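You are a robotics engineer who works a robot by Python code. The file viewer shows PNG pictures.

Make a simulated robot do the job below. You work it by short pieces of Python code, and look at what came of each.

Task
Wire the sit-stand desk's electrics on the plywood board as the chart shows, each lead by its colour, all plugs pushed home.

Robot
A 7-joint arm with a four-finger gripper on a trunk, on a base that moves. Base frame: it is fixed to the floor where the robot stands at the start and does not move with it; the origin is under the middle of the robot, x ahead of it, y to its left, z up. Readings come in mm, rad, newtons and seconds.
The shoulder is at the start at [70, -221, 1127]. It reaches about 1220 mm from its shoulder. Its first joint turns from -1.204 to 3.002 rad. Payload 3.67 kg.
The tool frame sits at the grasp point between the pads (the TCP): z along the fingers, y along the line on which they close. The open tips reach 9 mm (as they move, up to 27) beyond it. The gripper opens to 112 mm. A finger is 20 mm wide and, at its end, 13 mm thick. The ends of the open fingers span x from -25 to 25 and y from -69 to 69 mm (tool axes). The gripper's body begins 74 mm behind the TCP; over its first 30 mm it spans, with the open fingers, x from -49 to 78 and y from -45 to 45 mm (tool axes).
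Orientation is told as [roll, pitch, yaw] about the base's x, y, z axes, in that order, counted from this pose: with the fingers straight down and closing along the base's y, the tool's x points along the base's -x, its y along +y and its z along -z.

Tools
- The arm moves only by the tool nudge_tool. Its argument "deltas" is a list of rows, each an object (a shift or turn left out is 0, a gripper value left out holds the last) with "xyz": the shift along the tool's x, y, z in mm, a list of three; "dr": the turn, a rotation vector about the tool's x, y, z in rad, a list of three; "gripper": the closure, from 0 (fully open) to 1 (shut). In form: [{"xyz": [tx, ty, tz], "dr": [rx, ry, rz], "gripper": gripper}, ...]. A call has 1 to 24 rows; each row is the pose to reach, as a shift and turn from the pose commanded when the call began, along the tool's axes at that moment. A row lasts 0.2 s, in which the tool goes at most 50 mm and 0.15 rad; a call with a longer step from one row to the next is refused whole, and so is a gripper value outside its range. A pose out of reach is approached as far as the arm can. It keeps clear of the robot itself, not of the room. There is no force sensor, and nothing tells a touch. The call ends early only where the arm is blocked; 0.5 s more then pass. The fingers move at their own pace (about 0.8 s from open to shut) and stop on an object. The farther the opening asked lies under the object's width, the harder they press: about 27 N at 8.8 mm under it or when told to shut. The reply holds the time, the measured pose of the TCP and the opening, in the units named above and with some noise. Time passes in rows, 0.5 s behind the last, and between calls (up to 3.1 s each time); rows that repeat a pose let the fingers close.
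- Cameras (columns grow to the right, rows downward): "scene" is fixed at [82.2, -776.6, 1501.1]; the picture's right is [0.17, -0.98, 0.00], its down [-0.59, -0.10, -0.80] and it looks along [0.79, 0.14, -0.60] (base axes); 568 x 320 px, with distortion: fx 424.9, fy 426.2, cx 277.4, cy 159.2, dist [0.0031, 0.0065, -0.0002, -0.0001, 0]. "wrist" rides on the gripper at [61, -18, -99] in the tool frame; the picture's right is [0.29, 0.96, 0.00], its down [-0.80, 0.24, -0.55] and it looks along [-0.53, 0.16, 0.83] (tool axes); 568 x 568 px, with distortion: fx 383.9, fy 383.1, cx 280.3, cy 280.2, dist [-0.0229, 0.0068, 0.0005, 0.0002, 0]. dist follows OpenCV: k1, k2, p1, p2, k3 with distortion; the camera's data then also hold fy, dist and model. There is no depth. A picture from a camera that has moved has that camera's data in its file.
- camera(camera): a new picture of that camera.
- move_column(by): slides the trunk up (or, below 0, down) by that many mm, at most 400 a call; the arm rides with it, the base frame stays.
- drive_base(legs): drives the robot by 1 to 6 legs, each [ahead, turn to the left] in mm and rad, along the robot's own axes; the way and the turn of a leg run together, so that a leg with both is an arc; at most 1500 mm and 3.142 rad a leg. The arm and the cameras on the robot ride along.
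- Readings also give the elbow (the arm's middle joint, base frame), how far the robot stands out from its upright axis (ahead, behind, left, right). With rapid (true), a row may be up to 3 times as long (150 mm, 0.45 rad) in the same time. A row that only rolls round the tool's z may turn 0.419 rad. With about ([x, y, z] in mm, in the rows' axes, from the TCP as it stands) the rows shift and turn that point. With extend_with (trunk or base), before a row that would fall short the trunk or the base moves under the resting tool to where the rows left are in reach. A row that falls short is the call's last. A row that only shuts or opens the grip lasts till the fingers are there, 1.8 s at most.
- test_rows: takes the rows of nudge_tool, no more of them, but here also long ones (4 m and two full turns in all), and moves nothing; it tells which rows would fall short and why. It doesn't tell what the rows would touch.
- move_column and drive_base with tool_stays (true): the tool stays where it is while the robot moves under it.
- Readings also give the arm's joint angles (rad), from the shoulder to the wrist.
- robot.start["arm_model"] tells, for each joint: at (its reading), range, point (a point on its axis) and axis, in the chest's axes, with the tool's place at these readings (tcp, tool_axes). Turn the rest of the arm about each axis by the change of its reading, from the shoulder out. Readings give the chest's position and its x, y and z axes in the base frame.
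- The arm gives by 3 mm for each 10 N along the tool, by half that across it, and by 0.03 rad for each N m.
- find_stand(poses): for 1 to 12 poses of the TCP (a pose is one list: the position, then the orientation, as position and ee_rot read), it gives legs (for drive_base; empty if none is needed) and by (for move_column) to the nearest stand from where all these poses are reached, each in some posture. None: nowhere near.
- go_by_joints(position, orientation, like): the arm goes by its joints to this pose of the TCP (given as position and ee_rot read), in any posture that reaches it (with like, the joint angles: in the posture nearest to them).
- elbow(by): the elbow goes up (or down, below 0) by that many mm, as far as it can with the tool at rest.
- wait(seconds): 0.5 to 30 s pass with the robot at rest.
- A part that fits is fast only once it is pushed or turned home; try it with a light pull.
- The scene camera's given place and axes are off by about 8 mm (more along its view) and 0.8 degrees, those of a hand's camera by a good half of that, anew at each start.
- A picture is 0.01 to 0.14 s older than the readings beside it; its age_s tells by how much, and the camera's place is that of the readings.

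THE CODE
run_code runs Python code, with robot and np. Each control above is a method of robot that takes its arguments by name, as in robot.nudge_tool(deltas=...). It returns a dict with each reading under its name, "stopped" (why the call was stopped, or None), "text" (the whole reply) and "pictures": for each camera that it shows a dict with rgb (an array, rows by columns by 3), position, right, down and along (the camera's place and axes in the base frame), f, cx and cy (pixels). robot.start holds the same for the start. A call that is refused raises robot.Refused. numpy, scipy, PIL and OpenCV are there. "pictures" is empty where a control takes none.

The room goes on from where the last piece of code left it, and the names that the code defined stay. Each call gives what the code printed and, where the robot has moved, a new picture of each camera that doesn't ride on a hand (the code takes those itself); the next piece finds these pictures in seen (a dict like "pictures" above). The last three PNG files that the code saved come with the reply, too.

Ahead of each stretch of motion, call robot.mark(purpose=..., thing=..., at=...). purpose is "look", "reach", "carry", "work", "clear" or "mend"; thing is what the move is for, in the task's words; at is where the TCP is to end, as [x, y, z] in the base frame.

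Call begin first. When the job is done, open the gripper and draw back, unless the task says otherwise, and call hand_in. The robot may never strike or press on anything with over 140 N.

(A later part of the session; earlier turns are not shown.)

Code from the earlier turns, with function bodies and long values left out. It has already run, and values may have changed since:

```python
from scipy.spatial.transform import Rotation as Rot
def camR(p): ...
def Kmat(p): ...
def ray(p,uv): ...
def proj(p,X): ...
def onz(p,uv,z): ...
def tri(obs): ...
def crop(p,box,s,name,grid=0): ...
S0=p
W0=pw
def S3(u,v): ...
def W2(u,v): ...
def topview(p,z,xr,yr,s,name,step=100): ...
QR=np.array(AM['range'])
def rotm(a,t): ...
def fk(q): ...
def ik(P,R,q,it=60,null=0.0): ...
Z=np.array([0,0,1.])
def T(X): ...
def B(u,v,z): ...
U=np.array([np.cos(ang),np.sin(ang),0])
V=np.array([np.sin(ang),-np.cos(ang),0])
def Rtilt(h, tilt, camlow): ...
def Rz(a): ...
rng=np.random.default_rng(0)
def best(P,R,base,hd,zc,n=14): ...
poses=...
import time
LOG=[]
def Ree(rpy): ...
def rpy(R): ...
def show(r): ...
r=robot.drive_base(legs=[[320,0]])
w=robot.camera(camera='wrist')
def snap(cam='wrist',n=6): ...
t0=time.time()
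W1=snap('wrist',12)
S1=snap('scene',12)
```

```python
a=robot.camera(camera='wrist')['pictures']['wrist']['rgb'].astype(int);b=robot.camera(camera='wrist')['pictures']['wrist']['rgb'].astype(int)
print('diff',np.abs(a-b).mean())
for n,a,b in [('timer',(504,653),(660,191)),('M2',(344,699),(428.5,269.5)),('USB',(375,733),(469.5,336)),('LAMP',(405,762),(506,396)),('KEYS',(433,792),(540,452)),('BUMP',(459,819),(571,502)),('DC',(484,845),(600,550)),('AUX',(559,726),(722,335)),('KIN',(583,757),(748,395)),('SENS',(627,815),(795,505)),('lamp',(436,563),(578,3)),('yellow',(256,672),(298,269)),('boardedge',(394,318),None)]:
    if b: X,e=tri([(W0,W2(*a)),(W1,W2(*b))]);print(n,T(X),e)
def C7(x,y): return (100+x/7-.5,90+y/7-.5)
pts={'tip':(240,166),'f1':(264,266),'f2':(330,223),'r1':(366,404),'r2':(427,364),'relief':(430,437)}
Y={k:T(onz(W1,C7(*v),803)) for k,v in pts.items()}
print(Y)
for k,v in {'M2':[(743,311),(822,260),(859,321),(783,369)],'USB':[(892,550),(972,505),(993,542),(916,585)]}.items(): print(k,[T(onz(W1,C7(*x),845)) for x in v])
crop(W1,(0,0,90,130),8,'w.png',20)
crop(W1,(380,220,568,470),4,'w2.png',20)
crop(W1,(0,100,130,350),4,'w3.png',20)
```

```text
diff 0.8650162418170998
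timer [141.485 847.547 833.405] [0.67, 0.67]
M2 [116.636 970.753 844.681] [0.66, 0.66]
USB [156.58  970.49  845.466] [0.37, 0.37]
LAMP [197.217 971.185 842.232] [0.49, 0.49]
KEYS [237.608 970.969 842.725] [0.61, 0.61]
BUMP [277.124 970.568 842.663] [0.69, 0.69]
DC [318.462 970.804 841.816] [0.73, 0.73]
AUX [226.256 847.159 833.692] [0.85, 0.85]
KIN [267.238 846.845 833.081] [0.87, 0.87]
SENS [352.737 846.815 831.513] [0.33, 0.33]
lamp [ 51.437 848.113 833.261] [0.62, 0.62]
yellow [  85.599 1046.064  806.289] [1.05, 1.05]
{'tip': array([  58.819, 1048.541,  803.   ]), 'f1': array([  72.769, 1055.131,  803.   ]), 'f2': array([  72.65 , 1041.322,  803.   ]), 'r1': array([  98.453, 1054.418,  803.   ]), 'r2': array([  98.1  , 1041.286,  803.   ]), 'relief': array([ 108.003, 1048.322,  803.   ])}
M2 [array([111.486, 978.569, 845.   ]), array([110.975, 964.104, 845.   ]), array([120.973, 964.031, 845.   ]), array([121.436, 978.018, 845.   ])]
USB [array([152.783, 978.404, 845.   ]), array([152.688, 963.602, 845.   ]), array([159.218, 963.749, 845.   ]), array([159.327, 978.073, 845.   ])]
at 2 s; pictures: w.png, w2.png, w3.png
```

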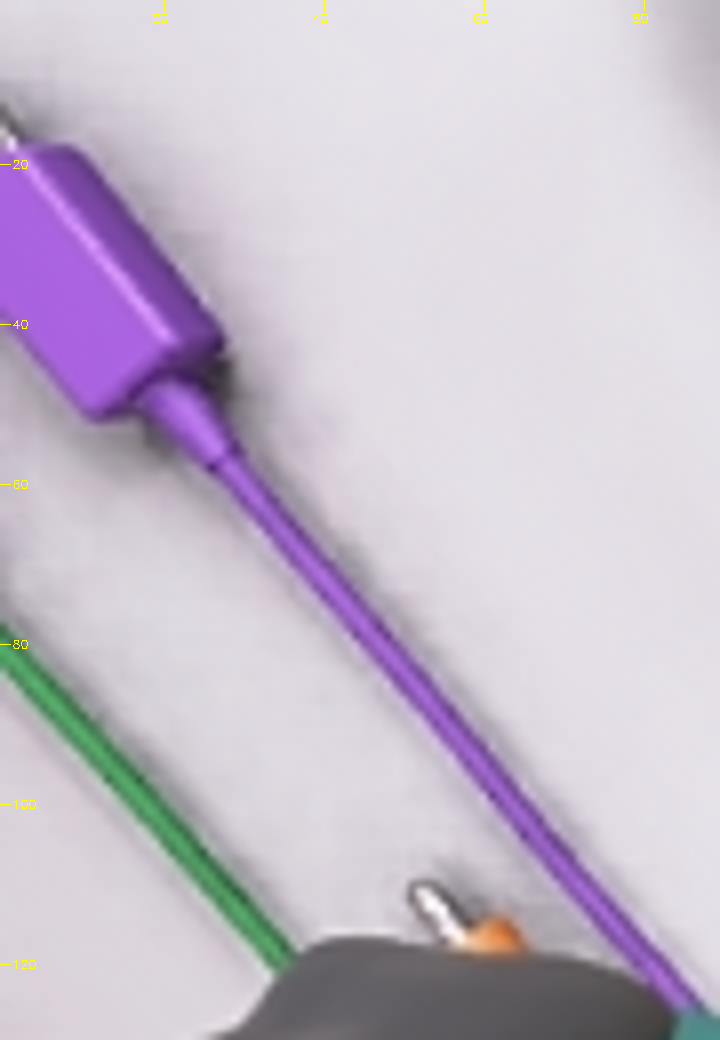

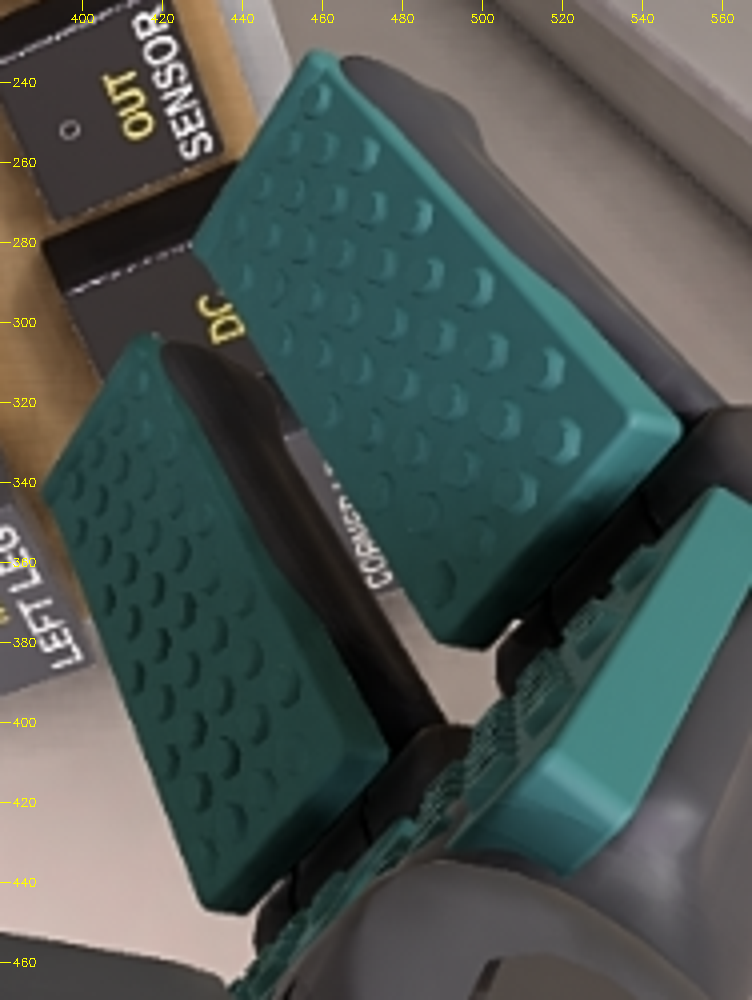

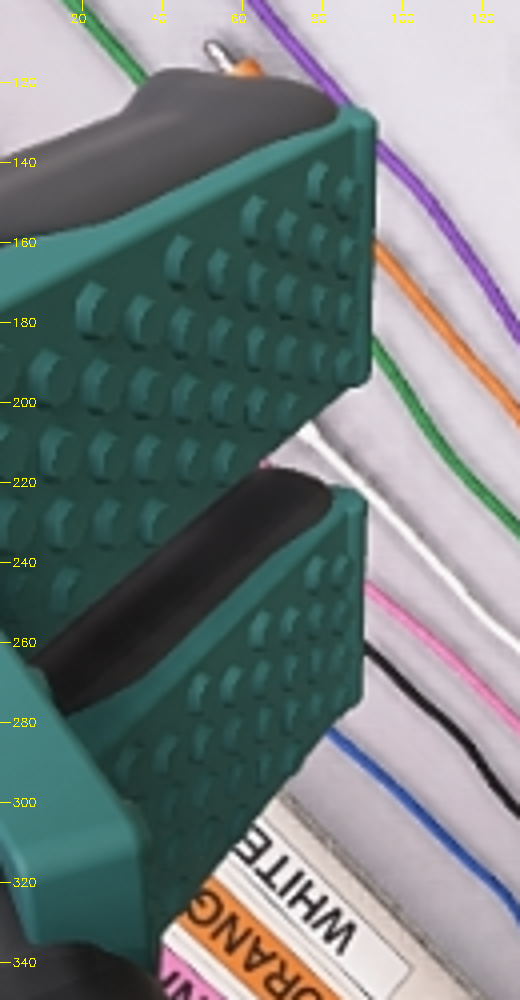

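```python
D=np.diag([-1.,1,-1])
CT=dict(W0);CT['position']=np.array([61,-18.3,-100.2]);
for k in('right','down','along'):CT[k]=D@W0[k]
print(D@(W0['position']-np.array(robot.start['position'])),D@(W1['position']-np.array(r['position'])))
CT['position']=np.array([61,-18,-99.])
def ony(p,uv,y):
    o,d=ray(p,uv);return o+d*(y-o[1])/d[1]
for x,y in [(310,52),(195,243),(630,410),(440,640),(137,337),(42,492),(345,750),(200,908)]:
    print(ony(CT,(380+x/4-.5,220+y/4-.5),55.9))
for x,y in [(375,125),(372,382),(365,500),(362,705)]:
    print(ony(CT,(x/4-.5,100+y/4-.5),-55.9))
crop(S1,(155,0,275,115),8,'s.png',20)
crop(S0,(30,90,215,260),6,'s2.png',20)
```

```text
[  61.   -18.3 -100.2] [ 62.1 -16.6 -98.6]
[22.617 55.9   17.448]
[ 2.558 55.9   17.102]
[ 23.398  55.9   -30.451]
[  3.691  55.9   -31.019]
[-8.658 55.9   17.088]
[-29.242  55.9    16.923]
[ -7.675  55.9   -31.118]
[-27.503  55.9   -30.752]
[ 27.45  -55.9    -0.838]
[  9.74 -55.9    0.14]
[  0.806 -55.9    -0.395]
[-17.725 -55.9     0.248]
at 2 s; pictures: s.png, s2.png
```

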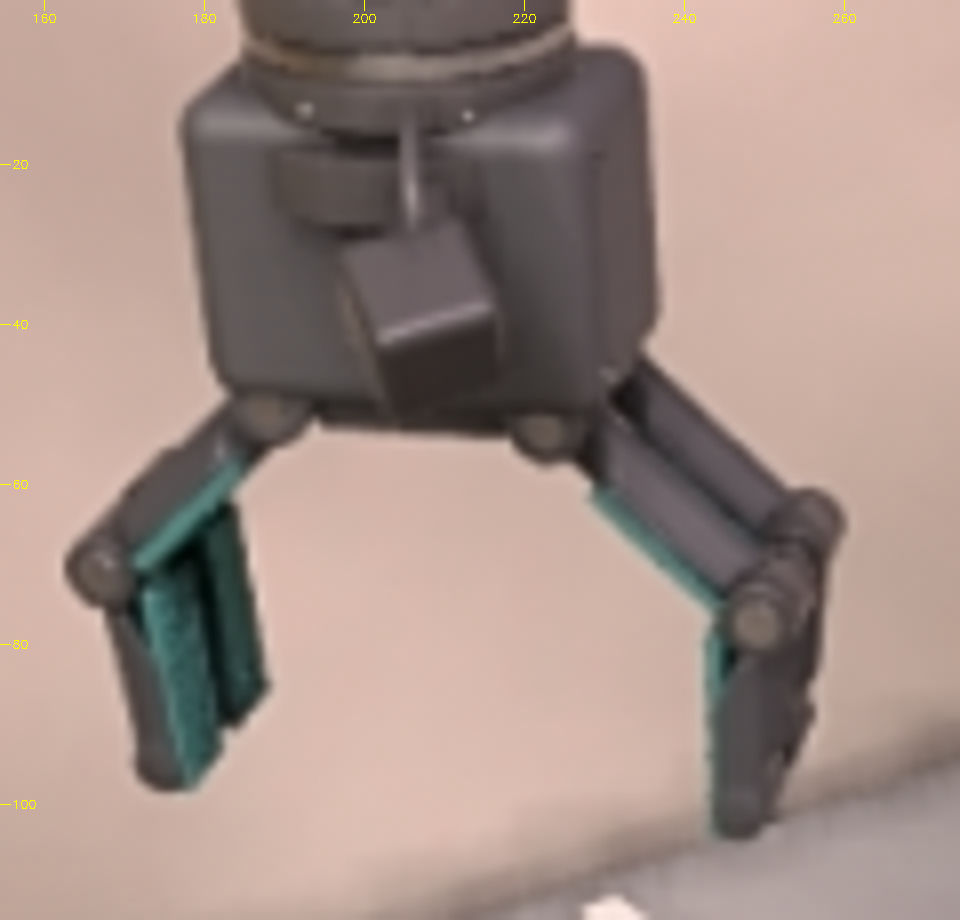

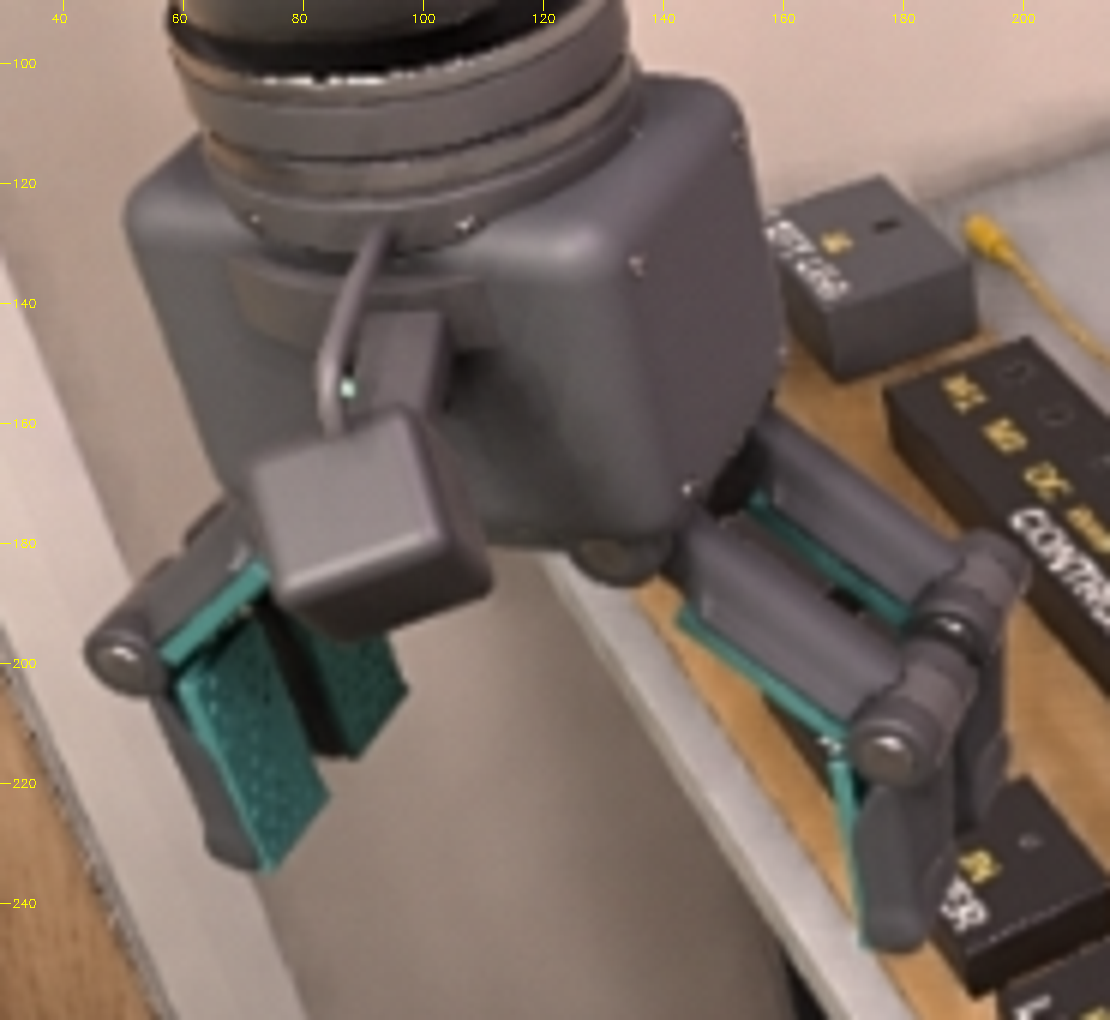

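```python
from scipy.optimize import least_squares
RC0=camR(CT).copy();u_,s_,vt_=np.linalg.svd(RC0);RC0=u_@vt_;PC0=np.array([61,-18,-99.])
def mkcam(x):
    c=dict(CT);c['position']=PC0+x[:3];R=RC0@Rot.from_rotvec(x[3:6]).as_matrix().T;c['right'],c['down'],c['along']=R;return c
fo=[((380+x/4-.5,220+y/4-.5)) for x,y in [(310,52),(195,243),(137,337),(42,492),(630,410),(440,640),(345,750),(200,908)]]+[(x/4-.5,100+y/4-.5) for x,y in [(375,125),(372,382),(365,500),(362,705)]]
def fpts(x):
    xo,xi,zt,zb,hw=x[6:11]
    return np.array([[xo,hw,zt],[xi,hw,zt],[-xi,hw,zt],[-xo,hw,zt],[xo,hw,zb],[xi,hw,zb],[-xi,hw,zb],[-xo,hw,zb],[xo,-hw,zt],[xi,-hw,zt],[-xi,-hw,zt],[-xo,-hw,zt]])
def res(x):
    return np.r_[(proj(mkcam(x),fpts(x))-fo).ravel()/1.0,x[:3]/3,x[3:6]/0.005,(x[6]-25)/.5,(x[7]-5)/.5,(x[8]-9)/.6,(x[10]-55.9)/.7]
s=least_squares(res,np.r_[np.zeros(6),25,5,9,-35,55.9]);print(s.x,res(s.x))
XC=s.x[:6].copy()
```

```text
[ -0.245   2.951  -1.739  -0.011   0.005   0.007  24.567   5.289   9.07  -35.817  56.09 ] [ 0.528 -0.206  0.24   0.144  0.547  0.085  1.097 -0.454 -0.121  0.392 -1.445  0.221 -0.438 -0.72   0.125  1.253  0.639 -0.847 -0.545 -0.404  0.35   1.035
 -0.169 -0.588 -0.082  0.984 -0.58  -2.184  1.034  1.361 -0.865  0.578  0.116  0.272]
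at 2 s; pictures: none, as the robot has not moved
```

```python
def toolpose(p):
    # tool pose that goes with a wrist picture (nominal mount)
    Rc=camR(p);u_,s_,vt_=np.linalg.svd(Rc);Rc=u_@vt_
    Rt=Rc.T@RC0;return np.array(p['position'])-Rt@PC0,Rt
def cal(p,x=None,e=None):
    x=XC if x is None else x
    Pt,Rt=toolpose(p)
    if e is not None: Pt=Pt+e[:3];Rt=Rot.from_rotvec(e[3:]).as_matrix()@Rt
    c=mkcam(x);o=dict(p);o['position']=Pt+Rt@c['position'];o['right'],o['down'],o['along']=camR(c)@Rt.T;o['Pt']=Pt;o['Rt']=Rt;return o
def cals(p,x):
    o=dict(p);o['position']=p['position']+x[:3];u_,s_,vt_=np.linalg.svd(camR(p));o['right'],o['down'],o['along']=(u_@vt_)@Rot.from_rotvec(x[3:6]).as_matrix().T;return o
def S5(x,y): return (100+x/5-.5,100+y/5-.5)
def W5(x,y): return (140+x/5-.5,290+y/5-.5)
OBS={'W0':{k:W2(*v) for k,v in dict(TIMER=(504,653),M2=(344,699),USB=(375,733),CLAMP=(405,762),KEYS=(433,792),BUMP=(459,819),DC=(484,845),AUX=(559,726),KIN=(583,757),SENSOR=(627,815),LAMP=(436,563),CHARGER=(356,457),RLEG=(214,576),POWER=(667,878),yR=(256,672),oR=(137,662)).items()},
'W1':{k:W2(*v) for k,v in dict(TIMER=(660,191),M2=(428.5,269.5),USB=(469.5,336),CLAMP=(506,396),KEYS=(540,452),BUMP=(571,502),DC=(600,550),AUX=(722,335),KIN=(748,395),SENSOR=(795,505),LAMP=(578,3),M3=(626.5,593),M1=(651,633),LLEG=(724,758),yR=(298,269),yL=(660,765),oL=(541,764),kL=(333,686),piL=(406,737),puL=(513,684),gL=(452,696),bL=(385,785),wL=(529,817)).items()},
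'S':{k:S5(*v) for k,v in dict(TIMER=(508,651),M2=(780,553),USB=(735,504),CLAMP=(688,459),KEYS=(645,416),BUMP=(606,373),DC=(569,335),M3=(530,295),M1=(498,260),LLEG=(389,138),CORNER=(176,192),POWER=(250,300),SENSOR=(316,404),KIN=(387,496),AUX=(423,542),LAMP=(611,783),CHARGER=(728,935),RLEG=(960,723),yR=(957,590),oR=(1159,586),yL=(474,147),oL=(645,139),kL=(933,203),piL=(833,155),puL=(686,221),gL=(767,202),bL=(865,101),wL=(659,78)).items()}}
VIEWS={'W0':W0,'W1':W1}
PTS={}
def BA(verbose=True):
    global XC,XS,PTS,VE
    names=sorted({k for v in OBS.values() for k in v if sum(k in o for o in OBS.values())>1});vs=list(VIEWS)
    X0=[]
    for n in names:
        X0.append(tri([((S1 if v=='S' else cal(VIEWS[v])),o[n]) for v,o in OBS.items() if n in o])[0])
    def rs(x):
        out=[x[:3]/3,x[3:6]/0.005,x[6:9]/6,x[9:12]/0.01];E=x[17:17+6*len(vs)].reshape(-1,6);P=dict(zip(names,x[17+6*len(vs):].reshape(-1,3)))
        xf=np.r_[x[:6],x[12:17]];out+= [(proj(mkcam(xf),fpts(xf))-fo).ravel()/1.5,[(xf[6]-25)/.5,(xf[7]-5)/.5,(xf[8]-9)/.6,(xf[10]-55.9)/.7]]
        for v,o in OBS.items():
            c=cals(S1,x[6:12]) if v=='S' else cal(VIEWS[v],x[:6],E[vs.index(v)])
            ks=[k for k in o if k in P]
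            if not ks: continue
            w=np.array([1.0 if k[0].islower() else 0.3 for k in ks])[:,None]
            out.append(((np.atleast_2d(proj(c,[P[k] for k in ks]))-np.array([o[k] for k in ks]))/w).ravel())
        out+=[E[:,:3].ravel()/0.7,E[:,3:].ravel()/0.001]
        for grp in [['M1','M3','DC','BUMP','KEYS','CLAMP','USB','M2'],['SENSOR','KIN','AUX','TIMER','LAMP','CHARGER'],['LLEG','RLEG','CORNER']]:
            z=np.array([P[k][2] for k in grp if k in P]);out.append((z-z.mean())/0.2)
        return np.concatenate(out)
    s=least_squares(rs,np.r_[XC,np.zeros(6),24.6,5.3,9,-35.8,56,np.zeros(6*len(vs)),np.ravel(X0)],x_scale='jac',loss='soft_l1',f_scale=2)
    XC=s.x[:6].copy();XS=s.x[6:12].copy();VE=dict(zip(vs,s.x[17:17+6*len(vs)].reshape(-1,6)));PTS.update(dict(zip(names,s.x[17+6*len(vs):].reshape(-1,3))))
    if verbose:
        print('XC',XC,'XS',XS,'fing',s.x[12:17],'rms',np.sqrt(np.mean(s.fun**2)))
        for v in vs:print(v,VE[v][:3],VE[v][3:]*1000)
        for n in names:print(n,T(PTS[n]).round(1))
BA()
SC=cals(S1,XS)
for n,uv,z in [('wallL1',(560,365),797),('wallL2',(890,270),797),('wallB',(1240,425),797),('wallB2',(1340,500),797),('chartBL',(868,352),797),('chartBR',(1140,565),797),('foot',(1250,512),797),('red',(1255,468),804),('sample',(1305,692),797),
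 ('puR',(1062,735),804),('gR',(1118,718),804),('wR',(1005,580),804),('piR',(1152,667),804),('kR',(1247,718),804),('bR',(1165,607),804),('CORNER',(300+176*.6,300+192*.6),PTS['LLEG'][2])]:
    print(n,T(onz(SC,S3(*uv),z)).round(1))
def onu(p,uv,u):
    o,d=ray(p,uv);return o+d*(u-o@U)/(d@U)
uR=T(onz(SC,S3(1140,565),797))[0];uL=T(onz(SC,S3(868,352),797))[0]
print('chart top',T(onu(SC,S3(1293,226),uR)),T(onu(SC,S3(958,74),uL)))
c1=cal(W1,e=VE['W1']);print('wall from wrist',T(onz(c1,W2(500,857),797)),T(onz(c1,W2(710,789),797)),'chartBL',T(onz(c1,W5(130,528),797)))
```

```text
XC [-0.065  2.715 -1.552 -0.011  0.003  0.005] XS [-0.607  3.157 -2.097  0.012 -0.004 -0.01 ] fing [ 24.627   5.264   9.039 -35.68   56.093] rms 0.4512703415405084
W0 [-0.032  0.048  0.156] [ 0.127 -0.312  0.15 ]
W1 [ 0.04  -0.09  -0.127] [-0.179  0.255  0.028]
AUX [230.8 842.3 835.1]
BUMP [280.5 966.  844.3]
CHARGER [-34.8 841.9 835.1]
CLAMP [200.3 965.8 844.2]
DC [321.2 966.2 844.2]
KEYS [240.9 966.  844.2]
KIN [271.5 842.2 835.1]
LAMP [ 55.5 842.3 835.1]
LLEG [535.5 966.4 854.2]
M1 [401.1 966.5 844.3]
M2 [120.3 965.8 844.3]
M3 [361.4 966.2 844.3]
POWER [449.4 846.3 841. ]
RLEG [-15.2 965.5 854.2]
SENSOR [356.4 842.4 835.1]
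TIMER [145.6 842.2 835.1]
USB [160.6 966.1 844.3]
bL [ 477.9 1259.4  803.3]
gL [ 412.6 1144.7  806.6]
kL [ 360.  1226.6  801.7]
oL [ 524.7 1125.   800.4]
oR [  39.2 1123.3  798.2]
piL [ 435.3 1206.5  804.4]
puL [ 427.9 1096.8  803.2]
wL [ 579.2 1168.   803.8]
yL [ 572.5 1031.7  804.8]
yR [  88.9 1041.1  804.3]
wallL1 [ 640.7 1036.2  797. ]
wallL2 [ 607. 1452.  797.]
wallB [ 139.4 1528.1  797. ]
wallB2 [   5.5 1505.5  797. ]
chartBL [ 468.3 1316.8  797. ]
chartBR [  47.3 1293.1  797. ]
foot [  41.3 1426.1  797. ]
red [  77.5 1474.1  804. ]
sample [-129.7 1284.8  797. ]
puR [ -58.6 1101.6  804. ]
gR [ -70.4 1146.3  804. ]
wR [  94.1 1181.7  804. ]
piR [ -48.2 1205.2  804. ]
kR [-125.4 1222.5  804. ]
bR [  -6.7 1264.1  804. ]
CORNER [551.6 846.7 854.2]
chart top [  47.329 1405.854 1076.543] [ 468.332 1425.571 1075.203]
wall from wrist [ 626.331 1228.718  797.   ] [ 633.472 1007.651  797.   ] chartBL [ 466.185 1312.566  797.   ]
at 2 s; pictures: none, as the robot has not moved
```

```python
c1=cal(W1,e=VE['W1']);c0=cal(W0,e=VE['W0'])
for n,c,uv,z in [('ctl',c1,(370,239),844.2),('ctl',c1,(489,169),844.2),('ctl',c1,(734,629),844.2),('ctl',c1,(642,665),844.2),('timer',c1,(602,143),835.1),('timer',c1,(713,87),835.1),('timer',c1,(762,214),835.1),('timer',c1,(661,265),835.1),
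   ('keyp',c1,(674,301),835.1),('keyp',c1,(831,402),835.1),('keyp',c1,(741,442),835.1),('lleg',c1,(679,725),854.2),('lleg',c1,(806,771),854.2),('lleg',c1,(724,799),854.2),('rleg',c0,(245,635),854.2),('rleg',c0,(328,597),854.2),('rleg',c0,(234,479),854.2),('board',c0,(394,318),808)]:
    print(n,T(onz(c,W2(*uv),z)).round(1))
ZT=798.0
TH=np.radians(21)
def plugaxes(th=None):
    th=TH if th is None else th
    return np.array([np.sin(th),0,np.cos(th)]),np.array([np.cos(th),0,-np.sin(th)])
CORN=np.array([-25.,0,27.])
def hv(deg): return np.cos(np.radians(deg))*U+np.sin(np.radians(deg))*V   # 0:+u, 90:+v, 180:-u
def pickpose(front,hdeg,af=19.2,dz=1.0,th=None):
    th=TH if th is None else th
    h=hv(hdeg);R=Rtilt(h,90-np.degrees(th),False)
    C=np.array([front[0],front[1],ZT+dz])-af*h
    return C-R@CORN,R
def inspose(Ft,dt,sock,leandeg,up):
    # Ft,dt: plug front centre and axis in the tool frame; the hand leans towards leandeg
    dt=dt/np.linalg.norm(dt);y=np.array([0,1.,0]);y=y-dt*(y@dt);y/=np.linalg.norm(y);n=np.cross(y,dt)
    L=hv(leandeg);R=np.array([L,np.cross(-Z,L),-Z]).T@np.array([n,y,dt])
    return sock+up*Z-R@Ft,R
CUR={'P':(toolpose(W1)[0]+np.array(r['position']))/2,'R':Ree([0,0,0]),'g':0.0}
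print(CUR)
def G(w): return float(np.clip(1-w/112.,0,1))
from scipy.interpolate import CubicSpline,PchipInterpolator
from scipy.spatial.transform import RotationSpline
def path(wps,vmax=40,wmax=0.135,ref=np.array([0,0,30.]),ease=2.0):
    # wps: list of (P,R[,g]); smooth path of a point near the fingertips from the commanded pose
    Ps=[CUR['P']]+[w[0] for w in wps];Rs=[CUR['R']]+[w[1] for w in wps];gs=[CUR['g']]
    for w in wps: gs.append(w[2] if len(w)>2 and w[2] is not None else gs[-1])
    Qs=np.array([T(p+R@ref) for p,R in zip(Ps,Rs)]);s=[0]
    for i in range(len(wps)):
        s.append(s[-1]+max(np.linalg.norm(Qs[i+1]-Qs[i])/vmax,Rot.from_matrix(Rs[i].T@Rs[i+1]).magnitude()/wmax,.05))
    s=np.array(s);f=PchipInterpolator(s,Qs);ss=np.linspace(0,s[-1],1500)
    rs=RotationSpline(s,Rot.from_matrix(Rs)) if len(wps)>1 else None
    from scipy.spatial.transform import Slerp
    sl=Slerp(s,Rot.from_matrix(Rs));rs=sl
    RR=rs(ss);Q=f(ss);PP=Q[:,:1]*U+Q[:,1:2]*V+Q[:,2:]*Z-RR.apply(ref)
    dl=np.maximum(np.linalg.norm(np.diff(PP,axis=0),axis=1)/vmax,(RR[:-1].inv()*RR[1:]).magnitude()/wmax)+1e-9
    c=np.r_[0,np.cumsum(dl)];L=c[-1];n=int(np.ceil(L+min(ease,L)))
    e=min(ease,n/2.);t=np.arange(1,n+1.)
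    v=L/(n-e) if n>e else L
    x=np.where(t<e,v*t*t/(2*e),np.where(t>n-e,L-v*(n-t)**2/(2*e),v*(t-e/2))) if e>0 else t*L/n
    x[-1]=L;si=np.clip(np.interp(x,c,ss),0,s[-1]);Q=f(si);RR=rs(si);PP=Q[:,:1]*U+Q[:,1:2]*V+Q[:,2:]*Z-RR.apply(ref)
    return [(PP[i],RR[i].as_matrix(),float(np.interp(si[i],s,gs))) for i in range(n)]
def torows(ps):
    return [{'xyz':[round(float(a),3) for a in CUR['R'].T@(P-CUR['P'])],'dr':[round(float(a),5) for a in Rot.from_matrix(CUR['R'].T@R).as_rotvec()],'gripper':round(g,4)} for P,R,g in ps]
def run(ps,quiet=False):
    global r
    k=int(np.ceil(len(ps)/24));m=int(np.ceil(len(ps)/k))
    for i in range(0,len(ps),m):
        part=ps[i:i+m];r=robot.nudge_tool(deltas=torows(part))
        CUR['P'],CUR['R'],CUR['g']=part[-1]
        ep=np.array(r['position'])-CUR['P'];er=Rot.from_matrix(Ree(r['ee_rot'])@CUR['R'].T).as_rotvec()
        LOG.append((CUR['P'].copy(),CUR['R'].copy(),CUR['g'],{k:v for k,v in r.items() if k!='pictures'}))
        if not quiet or r['stopped']: print('t',r['time_s'],'n',len(part),'uvz',T(r['position']).round(1),'err',T(ep).round(1),(T(er)*1000).round(0),'w',r['gripper_width'],'q',np.round(r['joint angles'],2),'elb',T(r['elbow']).round(),r['stopped'] or '')
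        if r['stopped']: print(r['text']);raise RuntimeError('stopped')
    return r
def test(ps):
    idx=np.unique(np.linspace(0,len(ps)-1,min(24,len(ps))).round().astype(int))
    t=robot.test_rows(deltas=torows([ps[i] for i in idx]));print(t['text']);return t
# clearance model (table frame boxes: u0,u1,v0,v1,ztop)
BOX={'table':(-900,630,765,1525,ZT),'board':(-90,610,785,1000,808),'ctl':(95,427,914,990,844.2),'lleg':(488,583,914,990,854.2),'rleg':(-63,33,914,990,854.2),'corner':(504,600,795,870,854.2),'front':(-70,485,795,866,835.1),'power':(412,487,795,870,841),
     'wallL':(622,900,-500,2000,3000),'wallB':(-900,900,1518,2000,3000),'sample':(-500,-125,1280,1440,1010)}
def gpts(w):
    P=[]
    for sy in(-1,1):
        for x in(-25,-5,5,25):
            for z in np.linspace(27,-18,6):
                P+=[(x,sy*w/2,z),(x,sy*(w/2+13),z-2)]
            P+=[(x,sy*(w/2+20),-22),(x,sy*(w/4+27),-45)]
    for x in np.linspace(-49,49,5):
        for y in np.linspace(-43,43,5):
            for z in(-76,-105,-135):P.append((x,y,z))
    for x in(55,80):
        for y in(-36,0):
            for z in(-88,-120):P.append((x,y,z))
    for a in np.linspace(0,6.28,12):
        for z,rr in((-165,42),(-200,45),(-225,48),(-255,35)):P.append((rr*np.cos(a),rr*np.sin(a),z))
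    return np.array(P,float)
def clear(ps,extra={}):
    out={}
    for i,(P,R,g) in enumerate(ps):
        X=T(P+gpts(max(13,112*(1-g)))@R.T)
        for n,b in {**BOX,**extra}.items():
            q=np.stack([np.maximum(b[0]-X[:,0],X[:,0]-b[1]),np.maximum(b[2]-X[:,1],X[:,1]-b[3]),X[:,2]-b[4]],1)
            d=(np.linalg.norm(np.maximum(q,0),axis=1)+np.minimum(q.max(1),0)).min()
            if n not in out or d<out[n][0]:out[n]=(round(float(d),1),i)
        tt=np.clip(((X[:,1]-1298)*110+(X[:,2]-ZT)*278)/(110**2+278**2),0,1)
        d=np.sqrt((X[:,1]-1298-110*tt)**2+(X[:,2]-ZT-278*tt)**2+np.maximum(0,np.maximum(44-X[:,0],X[:,0]-470))**2).min()
        if 'chart' not in out or d<out['chart'][0]:out['chart']=(round(float(d),1),i)
    print('rows',len(ps),'clear',{k:v for k,v in out.items() if v[0]<40})
def sim(ps,verbose=True):
    Rb=np.array(r['chest axes']).T;c=np.array(r['chest position']);q=np.array(r['joint angles']);qs=[]
    for P,R,g in ps:
        q,e=ik(Rb.T@(P-c),Rb.T@R,q);qs.append(q)
    qs=np.array(qs)
    if verbose:print('sim q end',qs[-1].round(2),'min',qs.min(0).round(2),'max',qs.max(0).round(2),'e',round(e,4),'elbow',T(c+Rb@fk(q)[2][3]).round())
    return qs
Pg,Rg=pickpose(B(76,1041.2,0),183)
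ps=path([(Pg+55*Z+B(10,5,0),Rg,G(34))])
clear(ps);clear([(Pg,Rg,G(30))]);sim(ps);test(ps);
```

```text
ctl [ 93.  983.7 844.2]
ctl [ 94.4 912.8 844.2]
ctl [426.3 913.5 844.2]
ctl [425.3 984.6 844.2]
timer [111.8 858.5 835.1]
timer [115.7 800.7 835.1]
timer [180.9 799.9 835.1]
timer [179.2 857.  835.1]
keyp [200.1 858.6 835.1]
keyp [299.3 800.1 835.1]
keyp [298.  857.  835.1]
lleg [484.9 982.7 854.2]
lleg [581.9 914.8 854.2]
lleg [581.5 984.6 854.2]
rleg [ 32.7 981.1 854.2]
rleg [ 34.  910.8 854.2]
rleg [-63.6 905.9 854.2]
board [-89.9 780.5 808. ]
{'P': array([ 716.132, -551.534, 1165.327]), 'R': array([[-1.,  0.,  0.],
       [ 0.,  1.,  0.],
       [ 0.,  0., -1.]]), 'g': 0.0}
rows 13 clear {'ctl': (28.7, 11)}
rows 1 clear {'table': (1.0, 0), 'board': (7.3, 0), 'ctl': (14.3, 0)}
sim q end [ 1.88 -0.19 -0.87  1.81 -0.26 -0.89 -0.99] min [ 1.88 -0.19 -0.92  1.81 -0.26 -0.95 -1.08] max [ 2.94 -0.1  -0.84  2.17  0.24 -0.87 -0.99] e 0.0 elbow [ 528.  734. 1260.]
every row is in reach
at 2 s; pictures: scene
```

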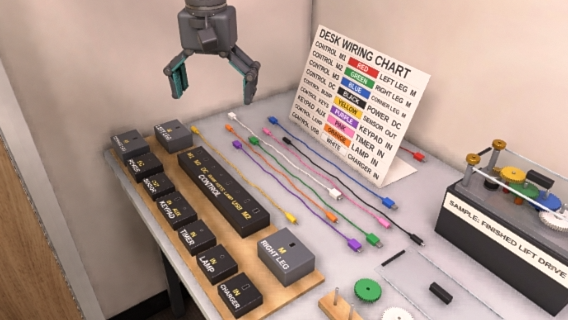

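```python
robot.mark(purpose='reach',thing='yellow lead, right plug',at=[float(x) for x in Pg.round()])
Pm=B(135,1020,975);Rm=Rtilt(hv(192),38,False)
ps=path([(Pm,Rm,G(60))]);clear(ps);sim(ps)
run(ps)
W2v=snap('wrist',3);crop(W2v,(0,0,568,568),2,'w.png')
```

```text
rows 9 clear {}
sim q end [ 2.33 -0.05 -0.78  1.93 -0.07 -0.85 -1.17] min [ 2.33 -0.1  -0.92  1.93 -0.07 -0.95 -1.17] max [ 2.94 -0.04 -0.78  2.17  0.24 -0.85 -1.07] e 0.0 elbow [ 402.  713. 1468.]
t 5.0 n 9 uvz [ 135.2 1020.2  973.6] err [ 0.2  0.2 -1.4] [ 0. -4.  1.] w 60.6 q [ 2.3  -0.09 -0.83  1.93  0.01 -0.85 -1.24] elb [ 424.  710. 1452.]
at 5 s; pictures: scene, w.png
```

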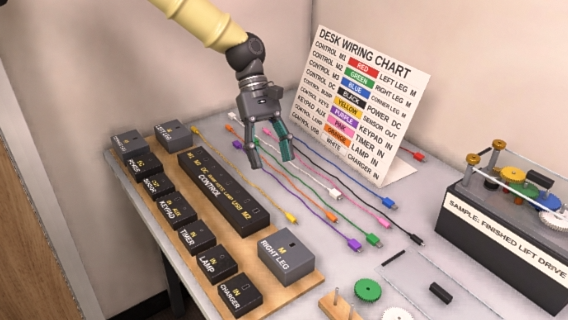

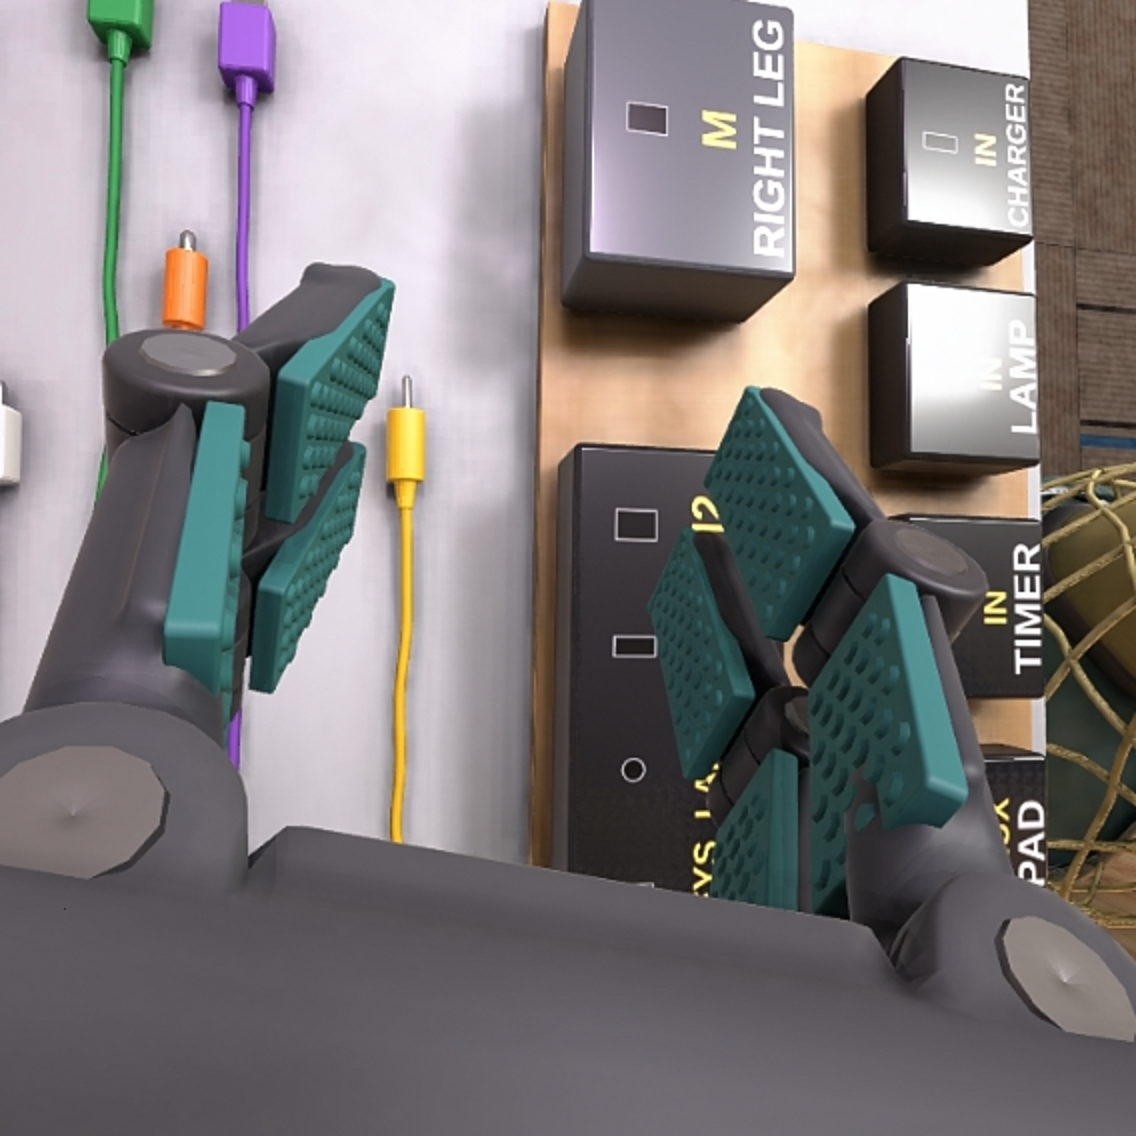

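```python
def swivel(q,da):
    p,R,ps,ax=fk(q);q=np.array(q,float)
    n=int(abs(da)/0.02)+1
    for i in range(n):
        pp,rr,ps,ax=fk(q);J=np.vstack([np.cross(ax,pp-ps).T/300,ax.T]);nv=np.linalg.svd(J)[2][-1]
        a=ps[5]-ps[1];a/=np.linalg.norm(a);e0=ps[3];e1=fk(q+1e-4*nv)[2][3]
        rad=(e0-ps[1])-a*((e0-ps[1])@a);rate=np.cross(a,rad)@(e1-e0)/1e-4/(rad@rad)
        q,_=ik(p,R,q+nv*(da/n)/rate)
    return q
d_,n_=plugaxes();Fnom=CORN+19.2*d_+5.5*n_
def chain(wl):
    sv=dict(CUR);out=[]
    for w in wl:
        ps=path(w);out+=ps;CUR['P'],CUR['R'],CUR['g']=ps[-1]
    CUR.update(sv);return out
def mid(a,b,f,via=None):
    return a[0]*(1-f)+b[0]*f
pR=pickpose(B(76,1041,0),180);pL=pickpose(B(585,1032,0),0)
iR=inspose(Fnom,d_,PTS['BUMP'],180,0);iL=inspose(Fnom,d_,PTS['SENSOR'],0,0)
def vert(xdeg): return Rtilt(hv(xdeg),0,False)
rsave=r
for da in (0,0.7,1.1,1.5):
  for yawvia in (90,270):
    q=swivel(rsave['joint angles'],da);r=dict(rsave);r['joint angles']=q
    ps=chain([[pR],[iR],[(B(350,1000,950),Rtilt(hv(yawvia),0,False)),pL],[iL],[(B(250,1000,950),Rtilt(hv(yawvia),0,False)),pR]])
    qs=sim(ps,False);Rb=np.array(r['chest axes']).T;c=np.array(r['chest position'])
    E=T(np.array([c+Rb@fk(x)[2][3] for x in qs]))
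    print(da,yawvia,'elb0',T(c+Rb@fk(q)[2][3]).round(),'umax',E[:,0].max().round(),'umin',E[:,0].min().round(),'zmin',E[:,2].min().round(),'end',E[-1].round(),'\n   min',qs.min(0).round(2),'max',qs.max(0).round(2))
r=rsave
```

```text
0 90 elb0 [ 424.  709. 1453.] umax 593.0 umin 13.0 zmin 1075.0 end [ 584.  674. 1075.] 
   min [ 1.49 -0.4  -1.23  1.82 -2.8  -0.84 -2.89] max [2.8  0.82 0.13 2.17 0.07 0.83 1.69]
0 270 elb0 [ 424.  709. 1453.] umax 549.0 umin 13.0 zmin 1196.0 end [ 317.  861. 1358.] 
   min [ 1.75 -0.4  -0.91  1.77 -1.07 -1.23 -1.58] max [ 2.8   0.64 -0.16  2.17  1.74 -0.31  1.83]
0.7 90 elb0 [ 173.  766. 1527.] umax 593.0 umin -103.0 zmin 1075.0 end [ 584.  674. 1075.] 
   min [ 1.49 -0.4  -1.23  1.82 -2.8  -1.1  -2.36] max [ 2.97  1.23  0.85  2.17 -0.75  0.83  1.69]
0.7 270 elb0 [ 173.  766. 1527.] umax 511.0 umin -103.0 zmin 1210.0 end [ 317.  861. 1358.] 
   min [ 2.02 -0.4  -0.45  1.77 -1.07 -1.23 -0.82] max [ 2.97  1.09  0.52  2.17  1.12 -0.17  1.83]
1.1 90 elb0 [  28.  802. 1485.] umax 593.0 umin -127.0 zmin 1075.0 end [ 584.  674. 1075.] 
   min [ 1.49 -0.4  -1.23  1.82 -2.8  -1.41 -2.36] max [ 2.97  1.23  0.85  2.17 -0.75  0.83  1.69]
1.1 270 elb0 [  28.  802. 1485.] umax 511.0 umin -127.0 zmin 1210.0 end [ 317.  861. 1358.] 
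   min [ 2.02 -0.4  -0.45  1.77 -1.26 -1.41 -0.82] max [ 2.97  1.09  0.52  2.17  1.12 -0.17  1.83]
1.5 90 elb0 [ -89.  833. 1389.] umax 593.0 umin -177.0 zmin 1075.0 end [ 584.  674. 1075.] 
   min [ 1.49 -0.4  -1.23  1.82 -2.8  -1.69 -2.36] max [ 2.97  1.27  0.85  2.17 -0.75  0.83  1.69]
1.5 270 elb0 [ -89.  833. 1389.] umax 511.0 umin -177.0 zmin 1210.0 end [ 317.  861. 1358.] 
   min [ 2.02 -0.4  -0.45  1.77 -1.48 -1.69 -0.82] max [ 2.97  1.27  0.52  2.17  1.12 -0.17  1.83]
at 5 s; pictures: none, as the robot has not moved
```

```python
def chest(): return np.array(r['chest position']),np.array(r['chest axes']).T
def wrapq(q):
    q=np.array(q);q[[4,6]]=(q[[4,6]]+np.pi)%(2*np.pi)-np.pi;return q
def postures(P,R,step=0.15):
    global QR
    c,Rb=chest();Pc=Rb.T@(P-c);Rc=Rb.T@R;sv=QR;QR=sv.copy();QR[[0,1,2,4,6]]=[-20,20];QR[5]=[-3,3]
    out=[]
    try:
        for t in range(30):
            q,e=ik(Pc,Rc,np.array([2.0,0.4,-0.1,1.7,rng.uniform(-2,2),-1.0,rng.uniform(-3,3)]),100)
            if e<1e-3 and q[3]>0.2 and abs(q[1])<1.4:break
        for sg in(1,-1):
            qq=q.copy()
            for i in range(int(2.2/step)):
                if i or sg==1:
                    for f in(0,1):
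                        x=qq.copy()
                        if f: x[4]+=np.pi;x[5]=-x[5];x[6]+=np.pi
                        x=wrapq(x)
                        if np.all(x>sv[:,0]+.03) and np.all(x<sv[:,1]-.03):out.append(x)
                qq=swivel(qq,sg*step)
    finally: QR=sv
    return out
def simq(q,ps):
    c,Rb=chest();qs=[];E=[];em=0
    for P,R,g in ps:
        q,e=ik(Rb.T@(P-c),Rb.T@R,q,25);qs.append(q);E.append(T(c+Rb@fk(q)[2][3]));em=max(em,e)
    return np.array(qs),np.array(E),em
def jpath(q1,n=25,q0=None):
    c,Rb=chest();q0=np.array(r['joint angles']) if q0 is None else q0;out=[];E=[]
    for t in np.linspace(0,1,n):
        p,R,ps,ax=fk(q0+(q1-q0)*t);out.append((c+Rb@p,Rb@R,CUR['g']));E.append(T(c+Rb@ps[3]))
    return out,np.array(E)
def score(pre,follow,top=5):
    sv=dict(CUR);CUR['P'],CUR['R']=pre[0],pre[1];ps=chain(follow);CUR.update(sv);res=[]
    for q in postures(pre[0],pre[1]):
        qs,E,em=simq(q,ps);mg=np.minimum(qs-QR[:,0],QR[:,1]-qs).min();j6=np.abs(qs[:,5]).min();dq=np.abs(np.diff(qs,axis=0)).max()
        mv=np.abs(q-np.array(r['joint angles']))
        sc=min(mg,.35)*3+min(j6,.45)*2-max(0,E[:,0].max()-400)/80-max(0,1180-E[:,2].min())/100-10*(em>1e-2)-0.25*mv.max()-0.1*mv[:4].sum()-max(0,dq-.25)*2
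        res.append((sc,q,mg,j6,dq,E[:,0].min(),E[:,0].max(),E[:,2].min(),qs[-1]))
    res.sort(key=lambda x:-x[0])
    for x in res[:top]:print(round(x[0],2),x[1].round(2),'mg %.2f j6 %.2f dq %.2f elbow u %.0f..%.0f zmin %.0f'%x[2:8],'end',x[8].round(2))
    return [x[1] for x in res]
pre=(Pg+55*Z+B(10,5,0),Rg)
t0=time.time();qc=score(pre,[[(Pg,Rg)],[(Pg+80*Z,Rg),iR]],8);print(time.time()-t0)
jp,E=jpath(qc[0]);clear(jp);print(E[[0,12,-1]])
```

```text
0.55 [ 2.15  0.15 -0.48  1.81 -0.86 -1.14 -0.52] mg 0.01 j6 0.41 dq 0.08 elbow u -98..381 zmin 1337 end [ 2.96  0.86 -0.44  2.17 -0.74 -0.41 -0.84]
0.5 [ 2.2   0.25 -0.39  1.81 -0.97 -1.23 -0.44] mg 0.00 j6 0.42 dq 0.10 elbow u -102..332 zmin 1351 end [ 2.97  0.87 -0.44  2.17 -0.76 -0.42 -0.82]
0.46 [ 2.24  0.36 -0.3   1.81 -1.08 -1.34 -0.37] mg 0.00 j6 0.42 dq 0.14 elbow u -102..280 zmin 1357 end [ 2.97  0.87 -0.44  2.17 -0.76 -0.42 -0.82]
0.42 [ 2.27  0.47 -0.22  1.81 -1.17 -1.45 -0.32] mg 0.00 j6 0.42 dq 0.16 elbow u -102..228 zmin 1356 end [ 2.97  0.87 -0.44  2.17 -0.76 -0.42 -0.82]
0.38 [ 2.29  0.58 -0.13  1.81 -1.26 -1.56 -0.28] mg 0.00 j6 0.42 dq 0.19 elbow u -108..176 zmin 1347 end [ 2.97  0.87 -0.44  2.17 -0.76 -0.42 -0.82]
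0.32 [ 2.31  0.69 -0.04  1.81 -1.35 -1.68 -0.24] mg 0.00 j6 0.42 dq 0.26 elbow u -134..126 zmin 1331 end [ 2.97  0.87 -0.44  2.17 -0.76 -0.42 -0.82]
0.31 [ 2.09  0.05 -0.57  1.81 -0.72 -1.05 -0.61] mg 0.05 j6 0.37 dq 0.09 elbow u -71..426 zmin 1316 end [ 2.92  0.8  -0.45  2.17 -0.57 -0.37 -0.99]
0.2 [ 2.3   0.8   0.06  1.81 -1.43 -1.8  -0.22] mg 0.00 j6 0.42 dq 0.29 elbow u -162..79 zmin 1308 end [ 2.97  0.87 -0.44  2.17 -0.76 -0.42 -0.82]
1.3613779544830322
rows 25 clear {'ctl': (17.3, 23)}
[[ 423.999  709.162 1453.212]
 [ 401.657  766.012 1418.543]
 [ 374.233  816.194 1379.62 ]]
at 5 s; pictures: none, as the robot has not moved
```

```python
def score2(pre,follow):
    sv=dict(CUR);CUR['P'],CUR['R']=pre[0],pre[1];ps=chain(follow)[::2];CUR.update(sv);res=[]
    for q in postures(pre[0],pre[1],0.3):
        qs,E,em=simq(q,ps);mg=np.minimum(qs-QR[:,0],QR[:,1]-qs).min();j6=np.abs(qs[:,5]).min()
        sc=min(mg,.35)*3+min(j6,.45)*2-max(0,E[:,0].max()-430)/80-max(0,1130-E[:,2].min())/100-10*(em>1e-2)
        res.append((sc,mg,j6))
    return max(res) if res else (-9,0,0)
cases=[('yR',pickpose(B(76,1041,0),180),'BUMP',180),('yL',pickpose(B(585,1032,0),0),'SENSOR',0),('gR',pickpose(B(-83,1146,0),180),'RLEG',180),('wR',pickpose(B(80,1180,0),180),'CHARGER',180),('bL',pickpose(B(490,1260,0),0),'LLEG',180),('bR',pickpose(B(-20,1264,0),180),'M3',0),('puL',pickpose(B(440,1097,0),0),'KIN',180),('wL',pickpose(B(590,1168,0),0),'USB',0),('kR',pickpose(B(-138,1222,0),180),'DC',180)]
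rsave=r
for dx,dz in [(0,0),(0,150),(0,250),(-80,100),(-80,200),(-140,100)]:
    r=dict(rsave);r['chest position']=np.array(rsave['chest position'])+[dx,0,dz];o=[]
    for n,pk,so,le in cases:
        ins=inspose(Fnom,d_,PTS[so],le,0);wl=[(pk[0]+80*Z,pk[1])]
        if abs((le-(0 if n[-1]=='L' else 180)))>90: wl.append(((pk[0]+ins[0])/2+90*Z,Rtilt(hv(270),15,False)))
        s_=score2(pk,[wl+[ins]]);o.append('%s %.2f/%.2f/%.2f'%(n,*s_))
    print(dx,dz,o)
r=rsave
```

```text
0 0 ['yR 0.90/0.01/0.43', 'yL -0.08/0.00/0.49', 'gR 0.90/0.00/0.57', 'wR 0.87/0.00/0.43', 'bL 1.95/0.50/0.54', 'bR 1.62/0.27/0.66', 'puL 0.56/0.07/0.46', 'wL 1.95/0.40/0.47', 'kR 1.25/0.22/0.30']
0 150 ['yR 1.56/0.36/0.26', 'yL 1.05/0.34/0.12', 'gR 0.91/0.00/1.27', 'wR 0.90/0.00/1.24', 'bL 1.95/0.61/0.60', 'bR 1.72/0.27/0.61', 'puL 1.40/0.17/0.46', 'wL 1.65/0.47/0.30', 'kR 1.50/0.20/0.44']
0 250 ['yR 1.95/0.44/0.60', 'yL 1.13/0.32/0.20', 'gR 1.49/0.21/1.40', 'wR 0.91/0.00/1.32', 'bL 1.95/0.70/0.52', 'bR 1.14/0.37/0.36', 'puL 1.75/0.28/0.51', 'wL 1.51/0.37/0.23', 'kR 1.95/0.52/0.50']
-80 100 ['yR 1.92/0.34/0.66', 'yL 0.52/0.14/0.23', 'gR 1.49/0.31/0.55', 'wR 0.65/0.24/0.68', 'bL 1.95/0.65/0.70', 'bR 1.84/0.31/0.65', 'puL 1.69/0.26/0.49', 'wL 1.95/0.55/0.48', 'kR 1.95/0.36/0.79']
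-80 200 ['yR 1.95/0.42/0.61', 'yL 1.18/0.33/0.31', 'gR 1.74/0.35/0.48', 'wR 1.55/0.22/1.20', 'bL 1.95/0.45/0.62', 'bR 1.95/0.41/0.57', 'puL 1.95/0.35/0.52', 'wL 1.89/0.42/0.42', 'kR 1.95/0.63/0.46']
-140 100 ['yR 1.95/0.51/0.56', 'yL 1.51/0.31/0.29', 'gR 1.76/0.38/0.56', 'wR 1.14/0.22/0.40', 'bL -9.10/0.08/0.41', 'bR 0.15/0.04/0.87', 'puL 1.95/0.38/0.48', 'wL 1.95/0.62/0.60', 'kR 1.95/0.52/0.52']
at 5 s; pictures: none, as the robot has not moved
```

```python
robot.mark(purpose='reach',thing='yellow lead, right plug',at=[float(x) for x in Pg.round()])
r=robot.move_column(by=200,tool_stays=True);show(r)
r=robot.drive_base(legs=[[-80,0]],tool_stays=True);show(r);print(r['text'])
W3v=snap('wrist',3);crop(W3v,(0,0,568,568),2,'w.png')
print(T(toolpose(W3v)[0]),T(CUR['P']))
```

```text
t 8.6 uvz [ 134.744 1020.229  973.1  ] rot [-0.001, 0.667, 0.571] w 60.6 q [2.002, 0.012, -0.703, 1.864, 0.099, -0.632, -1.138] elb [ 444.  798. 1518.] stopped None
t 11.0 uvz [ 134.955 1019.875  973.6  ] rot [-0.001, 0.667, 0.571] w 60.6 q [1.963, 0.007, -0.688, 1.682, 0.101, -0.787, -1.1] elb [ 394.  744. 1497.] stopped None
time_s: 11.0
position: [813.3, -630.0, 973.6]
ee_rot: [-0.001, 0.667, 0.571]
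gripper_width: 60.6
joint angles: [1.963, 0.007, -0.688, 1.682, 0.101, -0.787, -1.1]
elbow: [803.7, -251.8, 1497.4]
trunk travel left (down, up): [-774.0, 66.0]
robot x, y, heading: [247.7, 4.9, -0.002]
stands out: [750.0, 280.0, 300.0, 683.0]
chest position: [243.7, -1.4, 1326.8]
chest axes: [[1.0, -0.0023, -0.0007], [0.0023, 1.0, 0.0004], [0.0007, -0.0004, 1.0]]
[ 134.588 1020.306  974.478] [ 135. 1020.  975.]
at 11 s; pictures: scene, w.png
```

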